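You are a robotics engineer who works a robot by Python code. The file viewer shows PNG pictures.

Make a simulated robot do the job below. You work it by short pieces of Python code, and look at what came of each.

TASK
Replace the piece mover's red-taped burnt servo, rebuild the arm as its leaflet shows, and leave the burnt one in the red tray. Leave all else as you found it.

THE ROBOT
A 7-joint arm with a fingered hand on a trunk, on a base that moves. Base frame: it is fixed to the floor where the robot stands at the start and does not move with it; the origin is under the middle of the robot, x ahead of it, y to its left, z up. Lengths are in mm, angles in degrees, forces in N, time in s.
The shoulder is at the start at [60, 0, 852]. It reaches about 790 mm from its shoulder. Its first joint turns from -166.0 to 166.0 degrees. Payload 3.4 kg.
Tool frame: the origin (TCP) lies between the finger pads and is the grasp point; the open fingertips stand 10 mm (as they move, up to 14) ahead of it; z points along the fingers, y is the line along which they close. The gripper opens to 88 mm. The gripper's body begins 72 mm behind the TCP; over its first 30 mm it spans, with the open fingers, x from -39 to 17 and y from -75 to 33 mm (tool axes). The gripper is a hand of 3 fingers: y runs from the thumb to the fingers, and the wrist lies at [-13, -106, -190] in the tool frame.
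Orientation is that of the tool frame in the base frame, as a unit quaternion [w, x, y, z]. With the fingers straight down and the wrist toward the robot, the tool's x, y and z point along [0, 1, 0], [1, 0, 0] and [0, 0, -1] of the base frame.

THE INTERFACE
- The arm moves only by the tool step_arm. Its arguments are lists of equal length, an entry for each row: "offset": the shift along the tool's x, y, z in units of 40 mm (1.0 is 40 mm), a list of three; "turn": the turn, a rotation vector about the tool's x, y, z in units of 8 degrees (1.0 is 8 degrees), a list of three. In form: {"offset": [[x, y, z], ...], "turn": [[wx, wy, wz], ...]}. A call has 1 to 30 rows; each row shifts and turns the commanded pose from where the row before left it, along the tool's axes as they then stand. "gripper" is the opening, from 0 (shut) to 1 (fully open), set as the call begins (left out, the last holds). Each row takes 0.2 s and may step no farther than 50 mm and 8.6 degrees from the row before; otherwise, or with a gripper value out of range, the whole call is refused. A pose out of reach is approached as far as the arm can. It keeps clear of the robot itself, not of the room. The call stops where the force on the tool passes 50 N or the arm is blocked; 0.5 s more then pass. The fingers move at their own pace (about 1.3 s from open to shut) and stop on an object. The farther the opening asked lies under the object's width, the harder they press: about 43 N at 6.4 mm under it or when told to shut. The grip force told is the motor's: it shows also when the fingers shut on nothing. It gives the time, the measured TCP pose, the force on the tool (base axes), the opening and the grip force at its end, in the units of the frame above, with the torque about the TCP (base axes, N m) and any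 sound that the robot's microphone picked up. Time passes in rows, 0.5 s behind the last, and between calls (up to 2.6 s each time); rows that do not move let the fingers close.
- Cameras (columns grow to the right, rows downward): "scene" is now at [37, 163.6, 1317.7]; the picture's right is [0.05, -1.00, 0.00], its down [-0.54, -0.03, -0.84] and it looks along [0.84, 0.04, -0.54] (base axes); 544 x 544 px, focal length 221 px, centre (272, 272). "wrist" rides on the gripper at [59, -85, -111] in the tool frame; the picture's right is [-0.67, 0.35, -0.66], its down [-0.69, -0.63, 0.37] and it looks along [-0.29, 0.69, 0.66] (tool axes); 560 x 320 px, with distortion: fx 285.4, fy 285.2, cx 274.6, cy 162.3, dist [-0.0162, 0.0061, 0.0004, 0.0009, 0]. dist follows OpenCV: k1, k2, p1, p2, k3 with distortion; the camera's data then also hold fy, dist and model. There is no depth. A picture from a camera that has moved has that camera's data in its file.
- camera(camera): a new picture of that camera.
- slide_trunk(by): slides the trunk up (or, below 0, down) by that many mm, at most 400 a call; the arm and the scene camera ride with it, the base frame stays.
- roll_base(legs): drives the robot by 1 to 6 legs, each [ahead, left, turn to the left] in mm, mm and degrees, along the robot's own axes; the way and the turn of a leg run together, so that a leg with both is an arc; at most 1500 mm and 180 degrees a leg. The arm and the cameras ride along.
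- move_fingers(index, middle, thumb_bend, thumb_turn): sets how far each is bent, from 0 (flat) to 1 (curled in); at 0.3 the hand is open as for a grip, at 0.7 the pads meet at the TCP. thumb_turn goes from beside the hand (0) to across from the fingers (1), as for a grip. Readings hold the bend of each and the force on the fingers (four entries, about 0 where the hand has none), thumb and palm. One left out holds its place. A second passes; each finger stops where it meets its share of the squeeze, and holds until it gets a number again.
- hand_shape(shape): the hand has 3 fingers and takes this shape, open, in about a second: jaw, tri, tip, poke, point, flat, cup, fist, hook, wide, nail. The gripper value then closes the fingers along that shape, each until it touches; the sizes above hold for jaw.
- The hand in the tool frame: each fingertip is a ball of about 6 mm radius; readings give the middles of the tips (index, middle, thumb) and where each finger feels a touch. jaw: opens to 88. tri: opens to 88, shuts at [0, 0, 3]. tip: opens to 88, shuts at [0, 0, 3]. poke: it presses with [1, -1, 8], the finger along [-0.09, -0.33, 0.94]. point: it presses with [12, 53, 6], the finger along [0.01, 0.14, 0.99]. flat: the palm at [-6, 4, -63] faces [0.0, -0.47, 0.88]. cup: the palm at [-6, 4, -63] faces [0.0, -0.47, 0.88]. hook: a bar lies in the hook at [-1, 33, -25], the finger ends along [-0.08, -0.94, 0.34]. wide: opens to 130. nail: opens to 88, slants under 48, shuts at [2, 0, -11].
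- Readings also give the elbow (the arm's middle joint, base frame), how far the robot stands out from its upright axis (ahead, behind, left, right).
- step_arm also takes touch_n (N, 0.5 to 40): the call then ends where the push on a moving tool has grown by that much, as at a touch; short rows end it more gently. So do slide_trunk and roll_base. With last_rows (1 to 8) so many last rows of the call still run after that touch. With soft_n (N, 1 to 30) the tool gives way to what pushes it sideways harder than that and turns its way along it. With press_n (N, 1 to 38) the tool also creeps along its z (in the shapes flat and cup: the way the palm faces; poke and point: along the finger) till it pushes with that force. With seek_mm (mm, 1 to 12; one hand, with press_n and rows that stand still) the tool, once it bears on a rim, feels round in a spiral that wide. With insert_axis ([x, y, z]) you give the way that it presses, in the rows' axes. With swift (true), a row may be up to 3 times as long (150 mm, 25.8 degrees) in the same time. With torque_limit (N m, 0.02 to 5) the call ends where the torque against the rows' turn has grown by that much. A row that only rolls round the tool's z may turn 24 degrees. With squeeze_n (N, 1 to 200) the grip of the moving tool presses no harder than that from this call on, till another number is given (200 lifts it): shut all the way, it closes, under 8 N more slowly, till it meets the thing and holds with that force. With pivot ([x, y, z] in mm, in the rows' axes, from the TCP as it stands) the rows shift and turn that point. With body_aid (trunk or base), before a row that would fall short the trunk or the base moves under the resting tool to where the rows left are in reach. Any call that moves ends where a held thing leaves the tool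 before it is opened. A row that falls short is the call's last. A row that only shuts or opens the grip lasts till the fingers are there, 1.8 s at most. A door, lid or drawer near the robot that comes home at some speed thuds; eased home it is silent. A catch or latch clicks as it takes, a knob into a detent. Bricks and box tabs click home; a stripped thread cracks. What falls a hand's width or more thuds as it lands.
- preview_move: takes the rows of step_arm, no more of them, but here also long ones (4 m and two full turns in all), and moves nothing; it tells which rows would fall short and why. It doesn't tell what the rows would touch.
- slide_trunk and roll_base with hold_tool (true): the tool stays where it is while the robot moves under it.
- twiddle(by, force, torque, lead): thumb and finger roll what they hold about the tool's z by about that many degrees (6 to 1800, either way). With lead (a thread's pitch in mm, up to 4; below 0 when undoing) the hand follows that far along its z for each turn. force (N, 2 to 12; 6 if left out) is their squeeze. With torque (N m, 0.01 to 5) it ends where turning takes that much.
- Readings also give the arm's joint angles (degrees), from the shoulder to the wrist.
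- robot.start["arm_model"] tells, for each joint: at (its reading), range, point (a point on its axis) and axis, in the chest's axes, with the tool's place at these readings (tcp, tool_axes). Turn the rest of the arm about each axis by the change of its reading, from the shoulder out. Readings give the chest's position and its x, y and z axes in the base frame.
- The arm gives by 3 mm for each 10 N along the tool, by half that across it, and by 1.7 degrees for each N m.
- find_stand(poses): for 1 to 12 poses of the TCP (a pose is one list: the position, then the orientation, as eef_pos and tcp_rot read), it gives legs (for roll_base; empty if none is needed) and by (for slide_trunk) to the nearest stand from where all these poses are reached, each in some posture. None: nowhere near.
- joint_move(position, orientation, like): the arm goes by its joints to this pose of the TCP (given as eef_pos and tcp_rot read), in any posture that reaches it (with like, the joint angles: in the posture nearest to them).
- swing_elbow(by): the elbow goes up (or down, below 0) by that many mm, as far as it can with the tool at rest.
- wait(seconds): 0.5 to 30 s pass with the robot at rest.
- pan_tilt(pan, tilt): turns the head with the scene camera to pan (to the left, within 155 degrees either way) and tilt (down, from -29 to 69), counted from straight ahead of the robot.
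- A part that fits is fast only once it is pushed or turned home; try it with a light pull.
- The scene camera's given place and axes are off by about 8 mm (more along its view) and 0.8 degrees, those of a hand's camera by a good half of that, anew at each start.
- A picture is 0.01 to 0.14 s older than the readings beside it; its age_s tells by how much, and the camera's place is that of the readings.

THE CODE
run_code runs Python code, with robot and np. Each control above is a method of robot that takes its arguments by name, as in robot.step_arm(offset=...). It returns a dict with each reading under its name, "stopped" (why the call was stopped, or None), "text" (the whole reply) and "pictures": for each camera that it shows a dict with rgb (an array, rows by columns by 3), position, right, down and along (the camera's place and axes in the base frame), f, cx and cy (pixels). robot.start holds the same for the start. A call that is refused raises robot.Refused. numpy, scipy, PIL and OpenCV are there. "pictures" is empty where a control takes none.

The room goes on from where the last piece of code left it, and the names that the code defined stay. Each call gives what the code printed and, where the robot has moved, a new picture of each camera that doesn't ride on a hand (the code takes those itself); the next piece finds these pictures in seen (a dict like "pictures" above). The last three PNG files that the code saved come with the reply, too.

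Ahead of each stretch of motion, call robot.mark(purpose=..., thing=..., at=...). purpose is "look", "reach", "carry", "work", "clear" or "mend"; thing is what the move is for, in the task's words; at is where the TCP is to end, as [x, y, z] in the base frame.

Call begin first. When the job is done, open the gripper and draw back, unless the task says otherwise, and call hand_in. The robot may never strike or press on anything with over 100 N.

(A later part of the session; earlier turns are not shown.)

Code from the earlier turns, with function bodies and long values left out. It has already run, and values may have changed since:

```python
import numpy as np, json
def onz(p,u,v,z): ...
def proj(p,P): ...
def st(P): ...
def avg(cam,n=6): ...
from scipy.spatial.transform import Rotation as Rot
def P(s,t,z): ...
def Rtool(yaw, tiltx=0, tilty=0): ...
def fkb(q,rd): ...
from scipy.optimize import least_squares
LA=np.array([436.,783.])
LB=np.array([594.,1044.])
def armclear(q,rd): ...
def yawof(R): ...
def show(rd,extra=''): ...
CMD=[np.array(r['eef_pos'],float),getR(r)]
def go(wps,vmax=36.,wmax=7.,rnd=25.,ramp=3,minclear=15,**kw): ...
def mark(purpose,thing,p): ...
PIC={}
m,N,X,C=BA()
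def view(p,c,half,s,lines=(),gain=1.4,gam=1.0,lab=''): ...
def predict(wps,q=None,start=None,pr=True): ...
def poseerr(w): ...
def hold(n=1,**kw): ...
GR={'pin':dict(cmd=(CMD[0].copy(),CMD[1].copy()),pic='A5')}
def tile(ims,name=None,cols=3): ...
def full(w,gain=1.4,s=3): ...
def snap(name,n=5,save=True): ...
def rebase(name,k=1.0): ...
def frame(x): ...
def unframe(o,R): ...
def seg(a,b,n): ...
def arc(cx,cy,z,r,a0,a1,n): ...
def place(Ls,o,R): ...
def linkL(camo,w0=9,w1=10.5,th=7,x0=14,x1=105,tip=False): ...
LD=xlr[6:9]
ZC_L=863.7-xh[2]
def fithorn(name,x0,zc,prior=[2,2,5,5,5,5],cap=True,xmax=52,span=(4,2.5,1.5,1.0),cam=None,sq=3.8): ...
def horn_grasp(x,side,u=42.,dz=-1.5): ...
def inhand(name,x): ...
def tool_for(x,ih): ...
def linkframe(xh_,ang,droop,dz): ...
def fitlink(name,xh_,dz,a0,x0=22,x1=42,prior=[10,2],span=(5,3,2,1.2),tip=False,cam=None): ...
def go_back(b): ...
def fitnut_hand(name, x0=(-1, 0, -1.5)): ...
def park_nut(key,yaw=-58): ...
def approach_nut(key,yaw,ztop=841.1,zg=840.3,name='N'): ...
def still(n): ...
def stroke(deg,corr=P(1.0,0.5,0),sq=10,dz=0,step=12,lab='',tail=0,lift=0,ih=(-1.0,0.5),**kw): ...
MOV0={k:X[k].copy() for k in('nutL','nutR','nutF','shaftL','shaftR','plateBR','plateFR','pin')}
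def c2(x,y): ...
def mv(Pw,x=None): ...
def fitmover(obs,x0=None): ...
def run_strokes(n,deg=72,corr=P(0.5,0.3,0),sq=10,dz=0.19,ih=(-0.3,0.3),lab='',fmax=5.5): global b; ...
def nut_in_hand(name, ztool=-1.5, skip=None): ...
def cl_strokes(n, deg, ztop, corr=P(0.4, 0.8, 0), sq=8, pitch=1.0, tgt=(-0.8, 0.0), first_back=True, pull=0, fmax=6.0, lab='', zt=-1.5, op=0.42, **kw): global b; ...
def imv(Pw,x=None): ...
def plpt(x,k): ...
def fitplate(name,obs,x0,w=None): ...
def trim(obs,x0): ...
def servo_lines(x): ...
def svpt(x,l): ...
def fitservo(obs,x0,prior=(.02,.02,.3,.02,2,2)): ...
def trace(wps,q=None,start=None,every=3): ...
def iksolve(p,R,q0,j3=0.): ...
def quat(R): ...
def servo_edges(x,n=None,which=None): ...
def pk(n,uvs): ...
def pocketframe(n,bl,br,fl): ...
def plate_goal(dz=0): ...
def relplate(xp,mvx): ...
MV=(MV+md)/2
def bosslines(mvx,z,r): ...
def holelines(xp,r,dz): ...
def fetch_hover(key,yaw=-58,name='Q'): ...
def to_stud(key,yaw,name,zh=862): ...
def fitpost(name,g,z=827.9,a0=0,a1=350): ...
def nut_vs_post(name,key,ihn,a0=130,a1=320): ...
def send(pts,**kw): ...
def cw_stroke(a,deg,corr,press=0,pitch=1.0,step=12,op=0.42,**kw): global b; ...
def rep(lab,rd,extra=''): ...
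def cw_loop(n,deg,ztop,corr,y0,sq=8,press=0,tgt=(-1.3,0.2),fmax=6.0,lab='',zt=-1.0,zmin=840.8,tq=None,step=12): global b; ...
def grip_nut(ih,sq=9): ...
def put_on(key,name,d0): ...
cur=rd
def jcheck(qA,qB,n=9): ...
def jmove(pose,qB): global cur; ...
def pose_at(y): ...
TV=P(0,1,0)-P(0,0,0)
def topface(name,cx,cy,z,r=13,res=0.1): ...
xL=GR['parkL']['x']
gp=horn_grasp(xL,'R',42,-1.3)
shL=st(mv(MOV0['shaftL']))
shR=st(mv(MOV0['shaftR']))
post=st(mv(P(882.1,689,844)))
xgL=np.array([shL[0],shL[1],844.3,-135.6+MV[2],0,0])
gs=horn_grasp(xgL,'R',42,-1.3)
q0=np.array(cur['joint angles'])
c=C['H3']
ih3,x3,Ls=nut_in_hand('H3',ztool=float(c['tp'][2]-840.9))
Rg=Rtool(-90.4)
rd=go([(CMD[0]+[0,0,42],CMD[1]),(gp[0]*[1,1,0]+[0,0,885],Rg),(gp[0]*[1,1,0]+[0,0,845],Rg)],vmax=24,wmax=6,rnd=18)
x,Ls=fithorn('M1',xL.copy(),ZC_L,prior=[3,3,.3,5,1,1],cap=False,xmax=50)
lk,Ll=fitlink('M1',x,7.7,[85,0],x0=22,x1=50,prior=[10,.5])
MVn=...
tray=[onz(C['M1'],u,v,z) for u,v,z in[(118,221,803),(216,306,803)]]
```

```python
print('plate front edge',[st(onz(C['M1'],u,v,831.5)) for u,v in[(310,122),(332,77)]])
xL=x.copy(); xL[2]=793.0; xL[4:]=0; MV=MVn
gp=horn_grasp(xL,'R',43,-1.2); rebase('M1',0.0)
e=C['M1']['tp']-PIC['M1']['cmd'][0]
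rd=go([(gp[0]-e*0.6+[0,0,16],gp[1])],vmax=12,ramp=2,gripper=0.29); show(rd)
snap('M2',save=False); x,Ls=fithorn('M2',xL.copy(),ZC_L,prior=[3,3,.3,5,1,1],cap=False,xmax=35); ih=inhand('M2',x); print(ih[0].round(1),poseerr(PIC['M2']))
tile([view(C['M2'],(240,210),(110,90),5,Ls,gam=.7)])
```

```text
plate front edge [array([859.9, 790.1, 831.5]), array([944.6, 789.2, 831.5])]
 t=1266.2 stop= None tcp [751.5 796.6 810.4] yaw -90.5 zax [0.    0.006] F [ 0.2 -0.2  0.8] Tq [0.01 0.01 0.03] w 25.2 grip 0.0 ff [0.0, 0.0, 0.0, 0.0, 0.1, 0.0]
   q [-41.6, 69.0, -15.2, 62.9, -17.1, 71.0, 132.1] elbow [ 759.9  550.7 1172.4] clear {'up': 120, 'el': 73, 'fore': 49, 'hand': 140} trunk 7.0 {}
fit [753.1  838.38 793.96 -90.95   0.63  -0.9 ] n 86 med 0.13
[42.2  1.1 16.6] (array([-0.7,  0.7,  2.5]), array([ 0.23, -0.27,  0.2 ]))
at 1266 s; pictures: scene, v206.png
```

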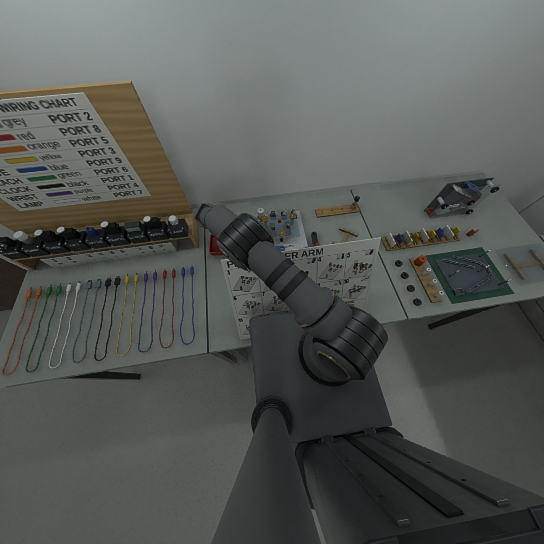

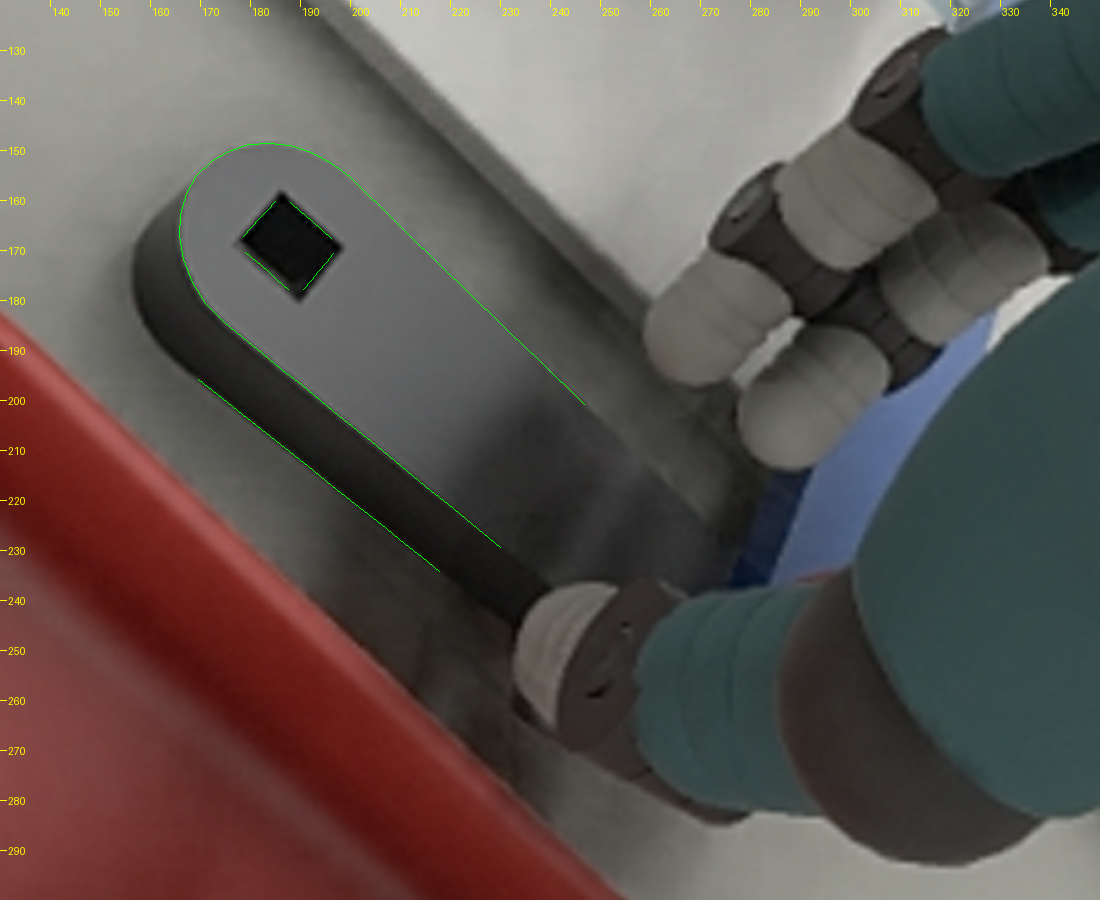

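```python
p=CMD[0]+CMD[1]@np.array([-0.8,0.9,0])
rd=go([(p+[0,0,-5],CMD[1]),(p+[0,0,-18.6],CMD[1])],vmax=5,ramp=1.5,rnd=2,touch_n=3); show(rd)
rd=hold(4,gripper=0.0,squeeze_n=18); show(rd); print(rd['fingertips'])
snap('M3',save=False); x,Ls=fithorn('M3',x,ZC_L,prior=[3,3,.5,5,2,2],cap=False,xmax=28); ih=inhand('M3',x); print(ih[0].round(1),poseerr(PIC['M3']))
tile([view(C['M3'],(240,200),(110,90),5,Ls,gam=.7)])
```

```text
t=1267.5 stop= None tcp [753.  795.5 791. ] yaw -90.5 zax [0.    0.006] F [-0.1  0.8  1.5] Tq [-0.04 -0.05  0.01] w 25.1 grip 0.1 ff [0.0, 1.3, 0.0, 0.1, 0.3, 0.1]
   q [-41.4, 71.8, -15.1, 61.4, -16.9, 69.9, 132.8] elbow [ 758.2  552.2 1160.7] clear {'up': 111, 'el': 60, 'fore': 39, 'hand': 144} trunk 7.0 {'touch': [None, [-10.7, 29.6, 2.4], [0.8, -33.9, -13.9]]}
 t=1268.9 stop= None tcp [755.3 796.  789.9] yaw -90.4 zax [0.002 0.004] F [1.  0.7 1.9] Tq [-0.01 -0.05 -0.01] w 11.7 grip 17.6 ff [12.6, 7.1, 0.0, 0.0, 17.2, 0.1]
   q [-41.4, 71.9, -15.1, 61.3, -16.9, 69.9, 132.9] elbow [ 758.2  552.2 1160.7] clear {'up': 110, 'el': 59, 'fore': 38, 'hand': 144} trunk 7.0 {'mean force': [0.22, 0.14, 2.06], 'touch': [[4.6, 10.2, 3.7], [-9.5, 10.5, 4.2], [0.2, -8.9, 1.7]]}
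[[3.8, 12.7, 2.6], [-9.2, 12.6, 3.9], [0.3, -12.2, 3.0]]
fit [755.   838.78 793.3  -90.59  -0.85  -0.06] n 86 med 0.12
[43.1 -0.  -3.1] (array([1.5, 1.1, 0.9]), array([ 0.14, -0.29,  0.31]))
at 1269 s; pictures: scene, v207.png
```

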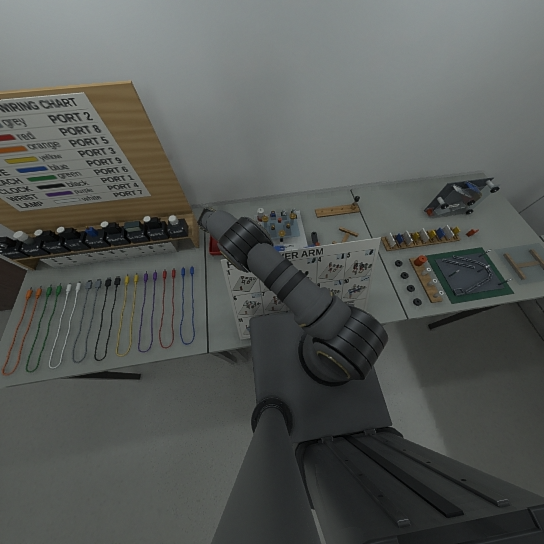

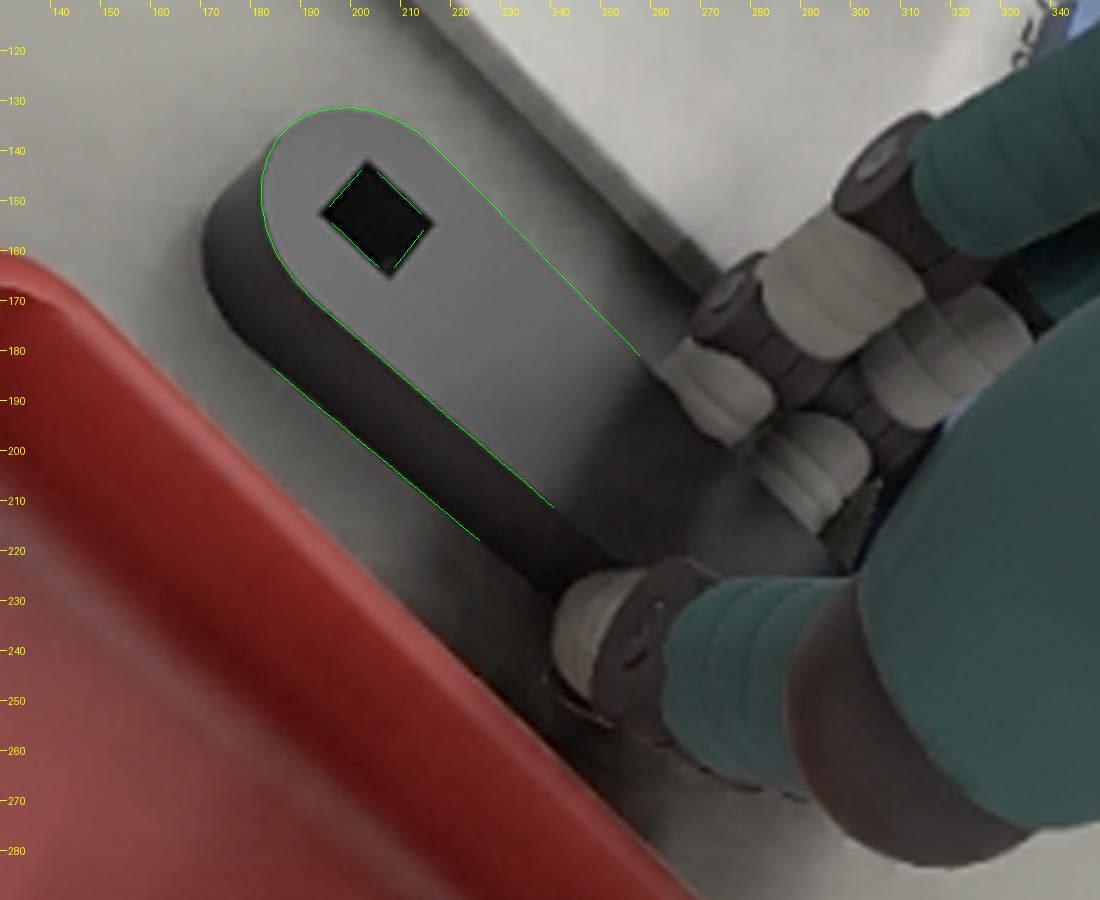

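```python
shL=st(mv(MOV0['shaftL'])); xgL=np.array([shL[0],shL[1],844.3,-135.6+MV[2],0,0]); print(xgL)
hv=tool_for(xgL+[0,0,30,0,0,0],ih); Rh=Rtool(yawof(hv[1]))
mark('carry','left horn with its link',tool_for(xgL,ih)[0])
p0=CMD[0].copy()
wps=[(p0+[0,0,50]-1.5*TV,CMD[1]),(p0+[0,0,98]-1.5*TV,CMD[1]),(hv[0]+[0,0,14],Rh),(hv[0],Rh)]
predict(wps)
rd=go(wps,vmax=13,wmax=4,rnd=12); show(rd); print(rd['fingertips'])
snap('M4'); x4=unframe(C['M4']['tp']+C['M4']['tR']@ih[0],C['M4']['tR']@ih[1]); print(x4.round(1))
```

```text
[ 853.6         839.          844.3        -136.77671045    0.            0.        ]
pred q [-26.  73. -18.  43.   0.  99. 152.] elbow [ 816.6  589.5 1154.9] end {'up': 92, 'el': 49, 'fore': 86, 'hand': 189} worst {'up': 92, 'el': 49, 'fore': 41, 'hand': 131} err 0.0
 t=1273.8 stop= None tcp [822.2 809.7 872.1] yaw -136.8 zax [0.    0.003] F [ 0.2  0.5 -1.6] Tq [ 0.04 -0.    0.  ] w 11.7 grip 18.1 ff [11.1, 7.1, 0.0, 0.1, 18.0, 0.0]
   q [-25.8, 72.5, -16.5, 42.4, -0.6, 99.3, 152.3] elbow [ 820.7  591.9 1154.2] clear {'up': 91, 'el': 48, 'fore': 86, 'hand': 190} trunk 7.0 {'touch': [[6.2, 7.9, 3.0], [-10.0, 10.0, 4.0], [-0.7, -9.3, 1.8]]}
[[6.4, 11.8, 3.1], [-9.8, 12.8, 2.9], [-0.8, -12.2, 2.1]]
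[ 853.6  839.5  875.  -137.    -1.1   -0.2]
at 1274 s; pictures: scene, v208.png
```

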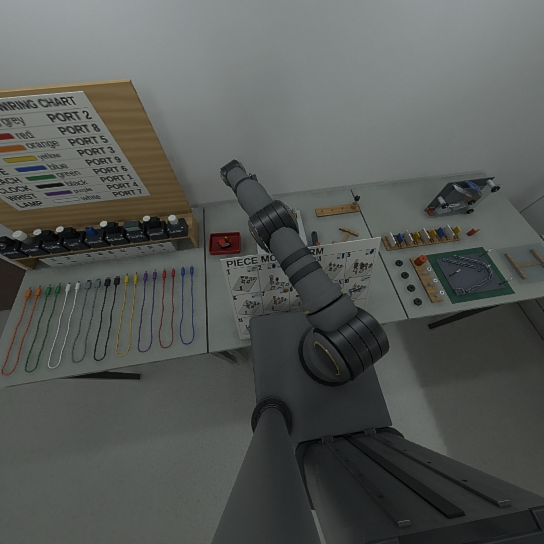

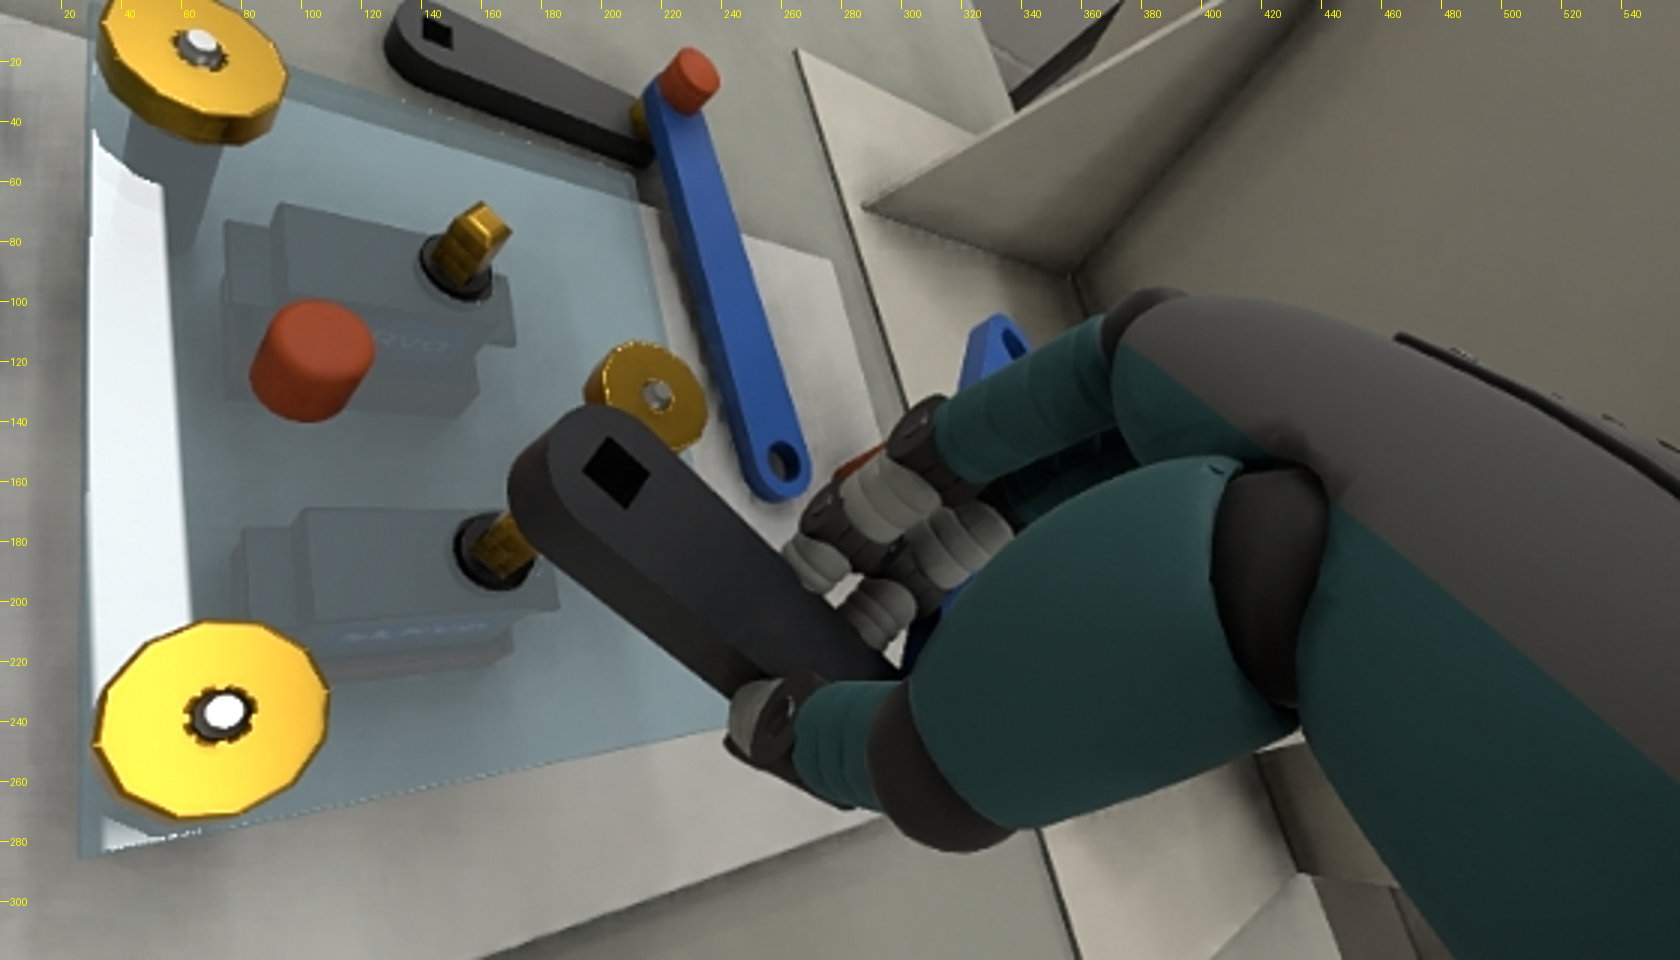

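```python
x4,Ls=fithorn('M4',x4,ZC_L,prior=[3,3,3,5,5,5],cap=False,xmax=28); ih=inhand('M4',x4); print(ih[0].round(1),np.degrees(Rot.from_matrix(ih[1]@np.diag([-1,1,-1])).as_rotvec()).round(1))
xE,LE=fithorn('E2',np.array([852.9,834.4,844.3,-135.6,0,0]),ZC_L,prior=[3,3,.3,5,.5,.5],cap=False,xmax=40)
def blob(name,uv,r=7,thr=0.8):
    a=C[name]['rgb'].astype(float).min(2); u,v=map(int,np.round(uv)); w=a[v-r:v+r+1,u-r:u+r+1]; m_=np.clip(w-(w.min()+thr*0.7*(w.max()-w.min())),0,None)
    yy,xx=np.mgrid[v-r:v+r+1,u-r:u+r+1]; return np.array([(xx*m_).sum(),(yy*m_).sum()])/m_.sum()
ims=[]
for n,xm in[('E2',np.zeros(3)),('E5',np.zeros(3)),('M4',MV)]:
    for k in('nutL','nutF','shaftL','shaftR'):
        ims.append(view(C[n],st(mv(MOV0[k],xm)),18,10,[np.array([mv(MOV0[k],xm)])],gam=.7,lab=n+k))
tile(ims,cols=4); tile([view(C['M4'],(225,185),(70,60),6,Ls,gam=.6),view(C['E2'],(225,185),(70,60),6,LE,gam=.6)],cols=2)
```

```text
fit [ 851.75  840.68  875.93 -133.04   -3.07    2.39] n 86 med 0.11
[42.5 -2.2 -4. ] [ 3.   2.1 -3.7]
fit [ 852.74  834.76  843.61 -135.54    1.38    0.93] n 78 med 0.1
at 1274 s; pictures: v209.png, v210.png
```

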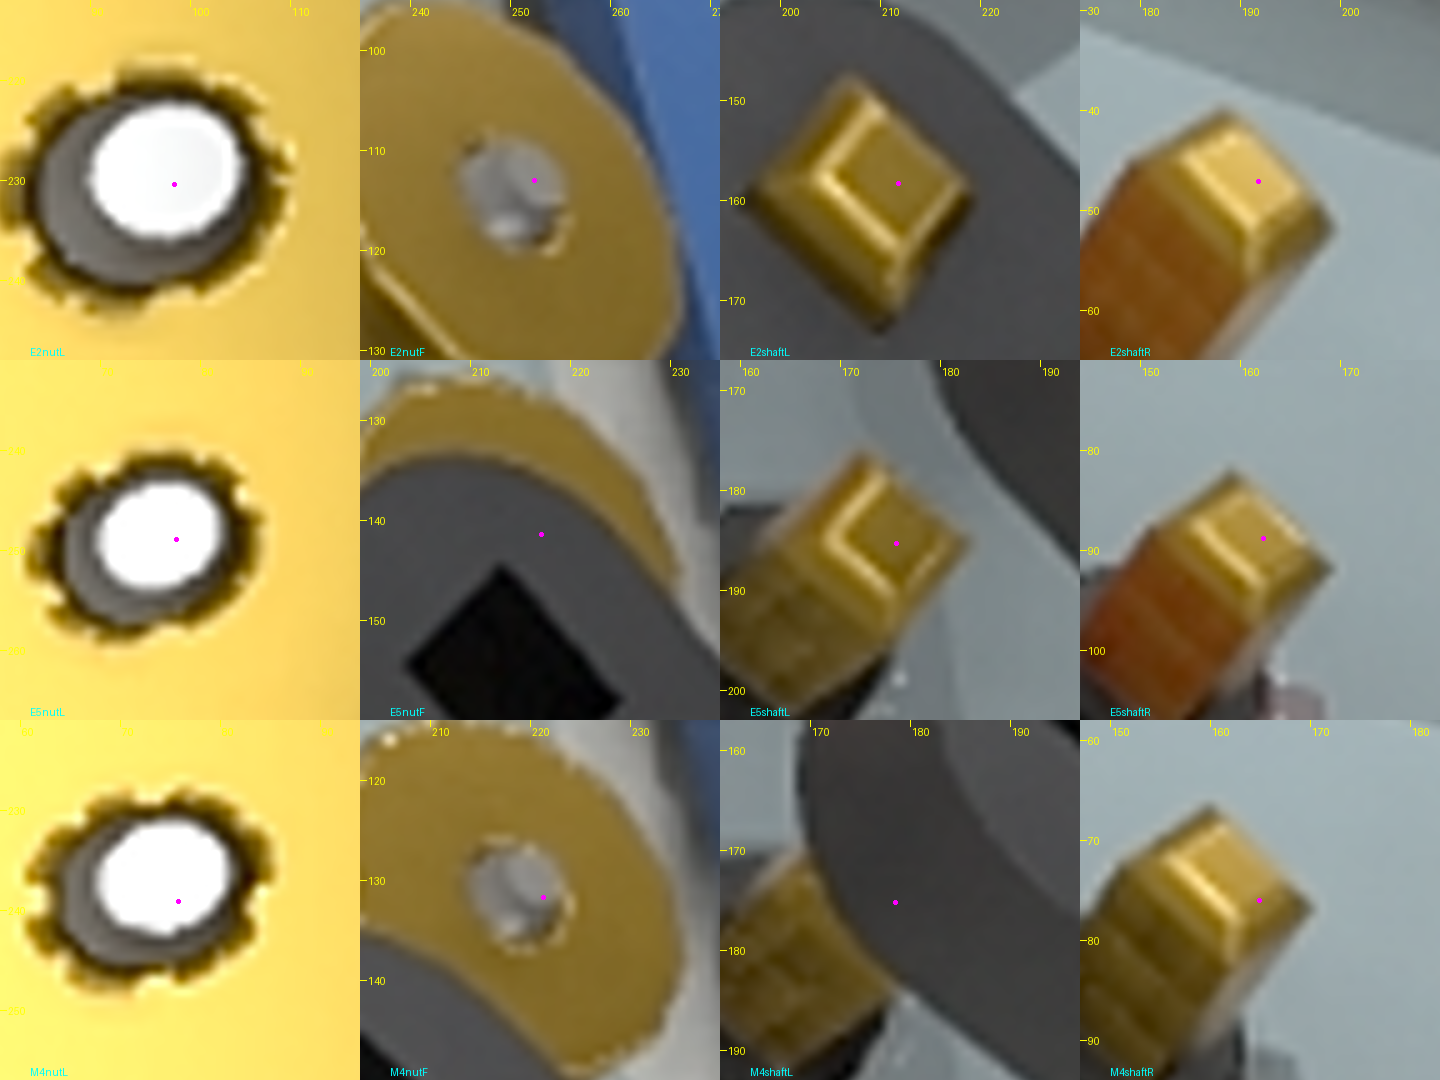

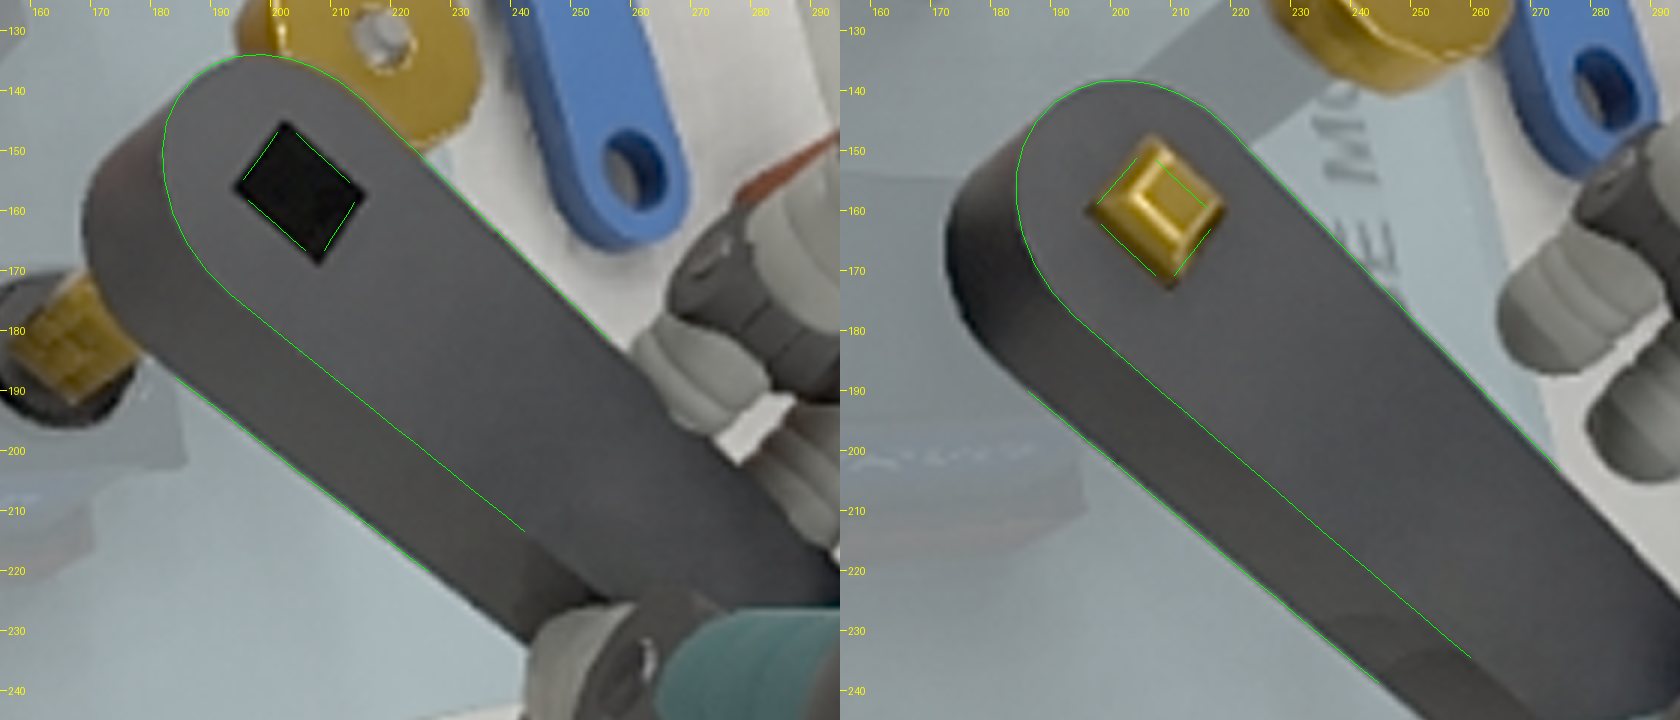

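```python
LM={}
for k,z,obs in[('nutL',843,[('E2',(97.8,228.7)),('E5',(76.0,248.6))]),('shaftL',846.7,[('E2',(210.6,157.3)),('E5',(175.0,184.3))]),('shaftR',846.7,[('E2',(190.6,46.0)),('E5',(161.3,88.2))]),('nutF',843,[('E2',(251.8,112.8))])]:
    ps=[onz(C[n],*uv,z) for n,uv in obs]; LM[k]=np.mean(ps,0); print(k,[st(p) for p in ps],st(MOV0[k]))
def fitmv(name,obs,dzp=0.7):
    f=lambda x:np.r_[np.concatenate([proj(C[name],mv(LM[k],x[:3])+[0,0,x[3]])[0]-uv for k,uv in obs])/0.4,x[3]/dzp]
    s=least_squares(f,np.r_[MV,0]); print('mv',s.x.round(2),(s.fun*0.4).round(1)); return s.x
mx=fitmv('M4',[('nutL',(74.5,236.6)),('nutF',(220.1,130.4)),('shaftR',(162.2,73.4))])
print('shaftL',st(mv(LM['shaftL'],mx[:3])),'post',st(mv(P(882.1,689,844),mx[:3])))
def tipmodel(name,xh,dz,a0):
    def md(y,n):
        lo,lR=linkframe(xh,y[0],y[1],dz); return place([arc(124.5,0,0,6.6,-60,150,14),arc(124.5,0,0,LD[1],-20,75,10)],lo,lR)
    return md
f=lambda y:proj(C['M4'],linkframe(x4,y[0],y[1],7.7)[0]+linkframe(x4,y[0],y[1],7.7)[1][:,0]*124.5)[0]-[338.5,114.5]
lk=least_squares(f,[88,3]).x; lo,lR=linkframe(x4,*lk,7.7); print('link',lk,st(lo+lR[:,0]*124.5))
tile([view(C['M4'],(335,120),30,10,place(linkL(np.array([0,50,50.]),*LD,x0=90,x1=124,tip=True),lo,lR),gam=.7)])
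```

```text
nutL [array([828.8, 878.5, 843. ]), array([828.5, 878.9, 843. ])] [828.3 878.2 842.7]
shaftL [array([853.3, 835. , 846.7]), array([853.4, 834.7, 846.7])] [852.9 834.4 846.6]
shaftR [array([912.9, 834.4, 846.7]), array([912.7, 834.5, 846.7])] [912.4 833.9 846.8]
nutF [array([883.2, 800.3, 843. ])] [882.7 800.3 843.5]
mv [ 1.64  4.38 -0.82 -0.09] [-0.1  0.1 -0.2 -0.6  0.4  0.3 -0.1]
shaftL [855.  839.6 846.7] post [881.7 693.4 844. ]
link [89.974533    1.53872417] [894.7 704.5 870.7]
at 1274 s; pictures: v211.png
```

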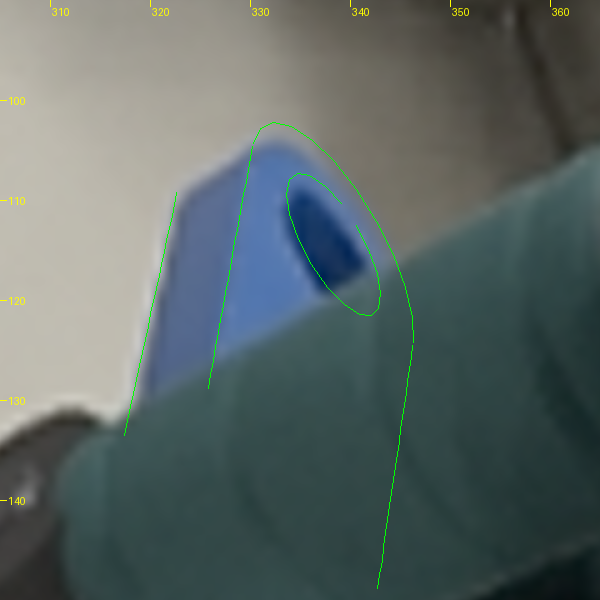

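```python
def horn_goal(key,mx,yaw0,z,bias=(0.8,0.4)):
    s=st(mv(LM[key],mx[:3])); return np.array([s[0]-0.3,s[1]-0.15,z+mx[3],yaw0+mx[2],*bias])
def moveto_rel(name,xgoal,ih,k=1.0):
    # command = present command + (wanted tool pose - measured tool pose)
    c=C[name]; tp,tR=tool_for(xgoal,ih); w=PIC[name]['cmd']
    return w[0]+k*(tp-c['tp']), Rot.from_rotvec(k*Rot.from_matrix(tR@c['tR'].T).as_rotvec()).as_matrix()@w[1]
xg=horn_goal('shaftL',mx,-135.55,862.5); T1=moveto_rel('M4',xg,ih); print(st(T1[0]),yawof(T1[1]),st(T1[1][:,2]*100))
Tend=moveto_rel('M4',horn_goal('shaftL',mx,-135.55,844),ih); predict([T1,Tend])
```

```text
[823.7 809.6 858.9] -139.79534865150225 [  2.1  -7.3 -99.7]
pred q [-20.  94. -16.   9.   1. 116. 154.] elbow [ 843.   598.6 1056.6] end {'up': 23, 'el': -49, 'fore': 20, 'hand': 206} worst {'up': 23, 'el': -49, 'fore': 20, 'hand': 191} err 2.8
at 1274 s; pictures: none, as the robot has not moved
```

```python
xx=xE.copy()
for n,z in[('E3',844.3),('E4',852.5),('E5',884)]:
    x0=xx.copy(); x0[2]=z; xx,_=fithorn(n,x0,ZC_L,prior=[3,3,2,5,5,5],cap=False,xmax=28); i_=inhand(n,xx); r=PIC[n]['rd']
    print(n,i_[0].round(1),np.degrees(Rot.from_matrix(i_[1]@np.diag([-1,1,-1])).as_rotvec()).round(1),armclear(r['joint angles'],r))
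for yaw,tx,ty in[(-136.8,0,0),(-138.3,0,0),(-140,0,0),(-138.3,1,0),(-138.3,-1,0),(-138.3,0,1),(-138.3,0,-1)]:
    R=Rtool(yaw,tx,ty); p=P(854.7,839.4,844.3)-R@ih[0]; print(yaw,tx,ty,st(p),unframe(p+R@ih[0],R@ih[1])[3:].round(1),end=' '); predict([(p,R)])
```

```text
fit [ 853.66  834.03  843.25 -137.57    0.2     0.23] n 78 med 0.09
E3 [40.4 -0.3 -1.6] [0.1 0.1 1.9] {'up': 76, 'el': 36, 'fore': 80, 'hand': 198}
fit [ 852.76  833.84  852.82 -137.8    -0.37    1.56] n 86 med 0.11
E4 [40.2  0.1 -2.7] [0.6 1.4 2.1] {'up': 80, 'el': 41, 'fore': 84, 'hand': 195}
fit [ 853.43  833.89  885.35 -138.65   -0.77    5.74] n 85 med 0.1
E5 [39.6  0.7 -5. ] [0.9 5.6 3. ] {'up': 95, 'el': 61, 'fore': 102, 'hand': 183}
-136.8 0 0 [825.2 808.7 840.3] [-133.1   -2.9    2.2] pred q [-25.  76. -16.  41.  -0.  97. 153.] elbow [ 819.5  593.5 1136.4] end {'up': 78, 'el': 30, 'fore': 69, 'hand': 201} worst {'up': 78, 'el': 30, 'fore': 69, 'hand': 191} err 0.0
-138.3 0 0 [824.4 809.5 840.3] [-134.6   -2.9    2.2] pred q [-25.  77. -16.  39.   0.  98. 154.] elbow [ 821.5  594.9 1131.5] end {'up': 74, 'el': 25, 'fore': 66, 'hand': 202} worst {'up': 74, 'el': 25, 'fore': 66, 'hand': 191} err 0.0
-140 0 0 [823.5 810.4 840.3] [-136.3   -2.9    2.2] pred q [-24.  79. -16.  36.   1. 100. 155.] elbow [ 824.   596.4 1125.5] end {'up': 69, 'el': 20, 'fore': 63, 'hand': 204} worst {'up': 69, 'el': 20, 'fore': 63, 'hand': 191} err 0.0
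-138.3 1 0 [824.4 809.6 840.3] [-134.6   -3.9    2.3] pred q [-25.  76. -16.  42.   1.  96. 154.] elbow [ 820.8  593.7 1138.9] end {'up': 79, 'el': 33, 'fore': 71, 'hand': 201} worst {'up': 79, 'el': 33, 'fore': 71, 'hand': 191} err 0.0
-138.3 -1 0 [824.5 809.5 840.3] [-134.6   -1.9    2.2] pred q [-25.  79. -16.  36.   0. 100. 154.] elbow [ 822.5  595.9 1123.3] end {'up': 68, 'el': 17, 'fore': 61, 'hand': 204} worst {'up': 68, 'el': 17, 'fore': 61, 'hand': 191} err 0.0
-138.3 0 1 [824.5 809.6 839.6] [-134.5   -2.9    3.2] pred q [-25.  77. -16.  40.   0.  97. 155.] elbow [ 819.4  593.8 1133.3] end {'up': 76, 'el': 27, 'fore': 67, 'hand': 202} worst {'up': 76, 'el': 27, 'fore': 67, 'hand': 191} err 0.0
-138.3 0 -1 [824.4 809.5 841. ] [-134.6   -3.     1.2] pred q [-24.  78. -16.  38.   1.  99. 153.] elbow [ 823.7  595.9 1129.5] end {'up': 72, 'el': 23, 'fore': 66, 'hand': 203} worst {'up': 72, 'el': 23, 'fore': 66, 'hand': 191} err 0.0
at 1274 s; pictures: none, as the robot has not moved
```

```python
rd=robot.swing_elbow(by=10); cur=rd; show(rd)
def hole_pose(xg,R,ih,depth=10.):
    # tool place so that the lower mouth of the square hole lies under xg
    m_=ih[0]+ih[1]@np.array([0,0,-depth]); return P(xg[0],xg[1],xg[2]-depth)-R@m_
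RL=Rtool(-138.8,0,-1.2)
xg=horn_goal('shaftL',mx,-135.55,863)
p=hole_pose(xg,RL,ih)-(C['M4']['tp']-PIC['M4']['cmd'][0])*0.5
predict([(p,RL),(p+[0,0,-19],RL)])
```

```text
t=1274.3 stop= None tcp [822.2 809.8 872. ] yaw -136.8 zax [0.    0.003] F [ 0.6  0.4 -0.8] Tq [ 0.04 -0.   -0.03] w 11.7 grip 18.3 ff [11.2, 6.8, 0.1, 0.0, 18.1, 0.0]
   q [-25.8, 72.5, -16.5, 42.4, -0.7, 99.2, 152.3] elbow [ 820.7  591.9 1154.2] clear {'up': 91, 'el': 48, 'fore': 86, 'hand': 190} trunk 7.0 {'touch': [[4.5, 8.8, 2.9], [-10.6, 9.9, 2.9], [-1.1, -9.1, 1.9]]}
pred q [-24.  78. -16.  38.   1.  99. 154.] elbow [ 824.5  596.3 1128.6] end {'up': 71, 'el': 23, 'fore': 65, 'hand': 203} worst {'up': 71, 'el': 23, 'fore': 65, 'hand': 191} err 0.0
at 1274 s; pictures: scene
```

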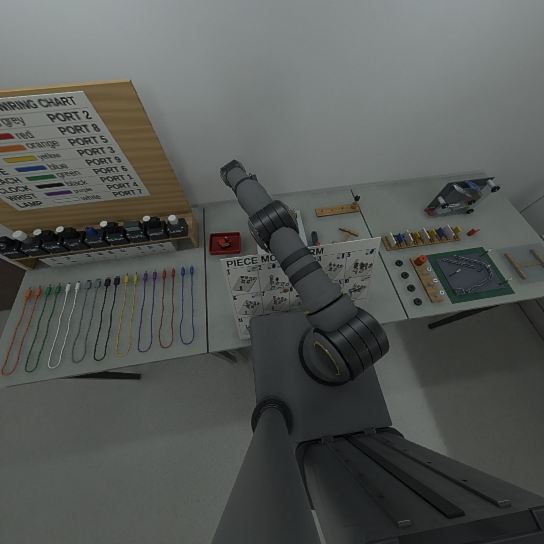

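```python
ps=avg('scene',4); print(st(ps['position']),LA,LB)
p_,R_,pts=fkb(cur['joint angles'],cur); print([st(x) for x in pts])
E=pts[3]; ax=np.cross(pts[2]-pts[1],pts[5]-pts[4]); ax/=np.linalg.norm(ax); print('elbow axis',st(ax*100))
e1=np.cross(ax,[0,0,1.]); e1/=np.linalg.norm(e1); e2=np.cross(ax,e1); an=np.linspace(0,2*np.pi,40)[:,None]
Ls=[E+ax*k+50*(np.cos(an)*e1+np.sin(an)*e2) for k in(-50,50)]+[seg(P(672,*LB),P(1112,*LB),10),seg(P(672,*LA),P(1112,*LA),10)]
tile([view(ps,(272,225),65,9,Ls,gam=.7)])
qB=iksolve(C['M4']['tp'],RL,np.array(cur['joint angles']),0); jcheck(cur['joint angles'],qB,5); print(qB.round(1))
```

```text
[ 770.2  299.3 1526.8] [436. 783.] [ 594. 1044.]
[array([920.1, 352.4, 953.5]), array([ 920.1,  352.6, 1107. ]), array([ 888.3,  420. , 1130.4]), array([ 818.9,  590.4, 1153.7]), array([ 785.3,  689.6, 1144.4]), array([ 741. ,  878.5, 1060.8]), array([ 770. ,  848. , 1004.9])]
elbow axis [-90.4 -33.2 -27.1]
[823.1 810.6 871. ] yaw -137 tilt [0.1 0.3] {'up': 91, 'el': 48, 'fore': 86, 'hand': 190}
[822.7 809.4 869.9] yaw -137 tilt [-0.2 -0.6] {'up': 89, 'el': 46, 'fore': 86, 'hand': 190}
[822.4 808.9 869.7] yaw -138 tilt [-0.6 -1.1] {'up': 87, 'el': 45, 'fore': 86, 'hand': 190}
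[822.2 809.1 870.3] yaw -138 tilt [-1.  -1.4] {'up': 86, 'el': 44, 'fore': 87, 'hand': 191}
[822.3 810.  871.8] yaw -139 tilt [-1.6 -1.4] {'up': 85, 'el': 43, 'fore': 88, 'hand': 191}
[-18.7  73.2   0.   39.3 -13.  102.2 157.8]
at 1275 s; pictures: v212.png
```

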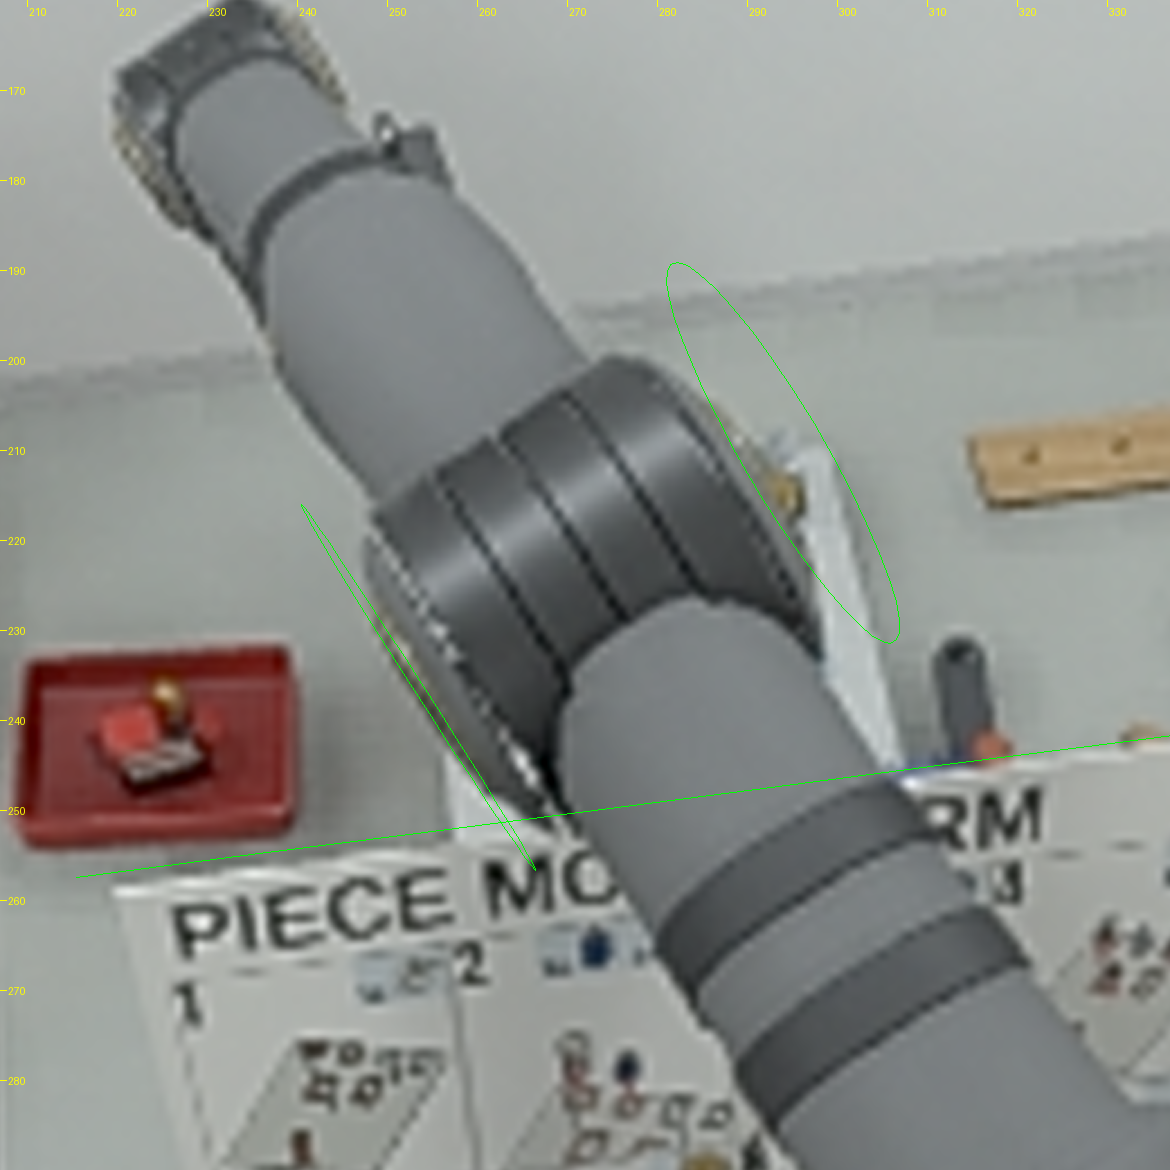

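```python
RL=Rtool(-138.8,-0.5,-1.4)
p=hole_pose(xg,RL,ih)-(C['M4']['tp']-PIC['M4']['cmd'][0])*0.5
predict([(p,RL),(p+[0,0,-19],RL)])
rd=go([(p+[0,0,5],RL),(p,RL)],vmax=3,wmax=1,ramp=1.5,rnd=1,touch_n=2); show(rd)
snap('M5',save=False)
def horn_now(name,ih,zc):
    c=C[name]; x0=unframe(c['tp']+c['tR']@ih[0],c['tR']@ih[1]); x,Ls=fithorn(name,x0,zc,prior=[3,3,3,5,5,5],cap=False,xmax=28); i_=inhand(name,x)
    print('in hand',i_[0].round(1),np.degrees(Rot.from_matrix(i_[1]@np.diag([-1,1,-1])).as_rotvec()).round(1)); return x,i_,Ls
x5,ih5,Ls=horn_now('M5',ih,ZC_L)
ims=[view(C['M5'],st(mv(LM[k],mx[:3])),18,10,[np.array([mv(LM[k],mx[:3])])],gam=.7,lab=k) for k in('nutL','nutF','shaftR')]
tile(ims+[view(C['M5'],(195,170),36,10,Ls,gam=.6)],cols=2)
```

```text
pred q [-24.  79. -16.  36.   1. 101. 153.] elbow [ 825.5  597.1 1123.7] end {'up': 68, 'el': 18, 'fore': 62, 'hand': 204} worst {'up': 68, 'el': 18, 'fore': 62, 'hand': 192} err 0.0
 t=1276.3 stop= None tcp [825.1 809.5 858.9] yaw -138.7 zax [-0.008 -0.021] F [-0.1 -0.2 -1.6] Tq [ 0.01 -0.    0.  ] w 11.9 grip 18.2 ff [10.9, 6.0, 0.0, 0.0, 17.0, 0.0]
   q [-24.1, 76.5, -16.0, 37.2, 0.6, 101.7, 153.1] elbow [ 826.8  593.8 1136. ] clear {'up': 76, 'el': 30, 'fore': 72, 'hand': 197} trunk 7.0 {'touch': [[4.2, 9.2, 2.9], [-10.0, 8.5, 2.3], [-0.7, -9.0, 3.0]]}
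fit [ 857.14  837.72  861.51 -138.39   -2.07   -0.33] n 86 med 0.13
in hand [42.6  0.1 -3. ] [ 2.6  0.7 -0.4]
at 1276 s; pictures: scene, v213.png
```

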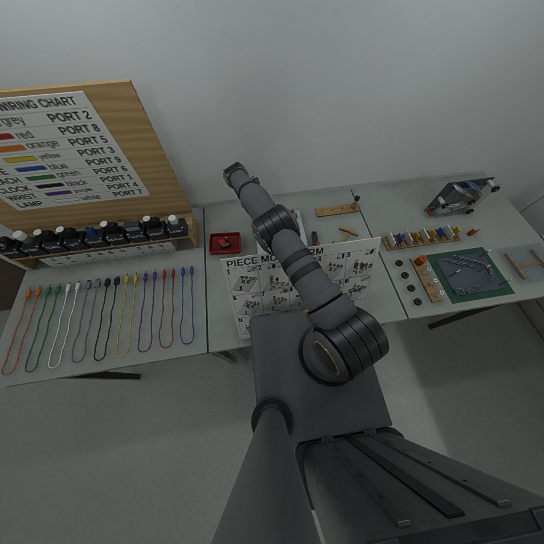

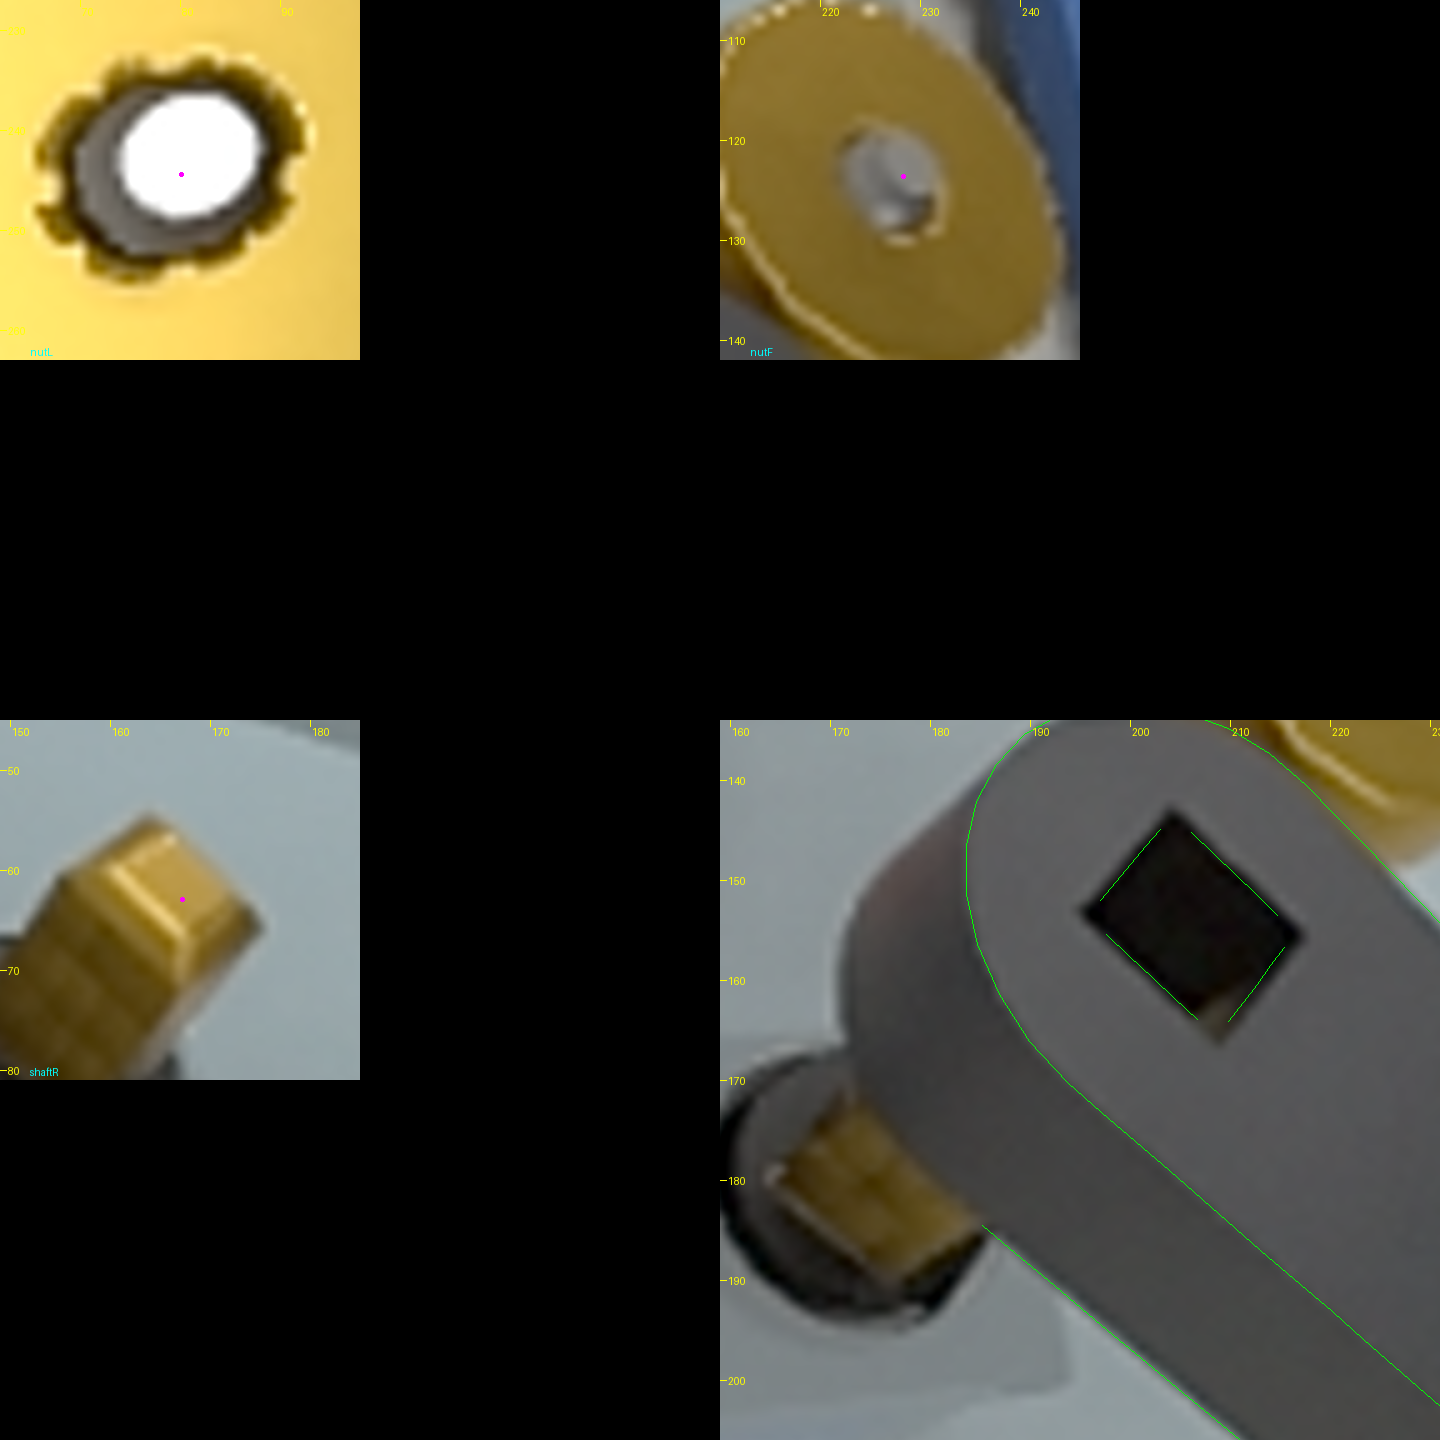

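```python
mx=fitmv('M5',[('nutL',(81.1,242.4)),('nutF',(228.7,122.6)),('shaftR',(166.3,61.4))])
xg=horn_goal('shaftL',mx,-135.55,844.3); o,R=frame(x5); print('goal',xg.round(1),'mouth',st(o+R@[0,0,-10.]))
full(PIC['M5']); print(cur['fingertips'])
```

```text
mv [ 2.46  4.33 -0.55  0.04] [-0.1  0.2 -0.6 -0.4  0.6  0.1  0. ]
goal [ 855.6  839.4  844.3 -136.1    0.8    0.4] mouth [856.9 837.9 851.5]
[[4.3, 12.1, 3.7], [-9.8, 12.8, 2.9], [-0.8, -12.2, 2.1]]
at 1276 s; pictures: v214.png
```

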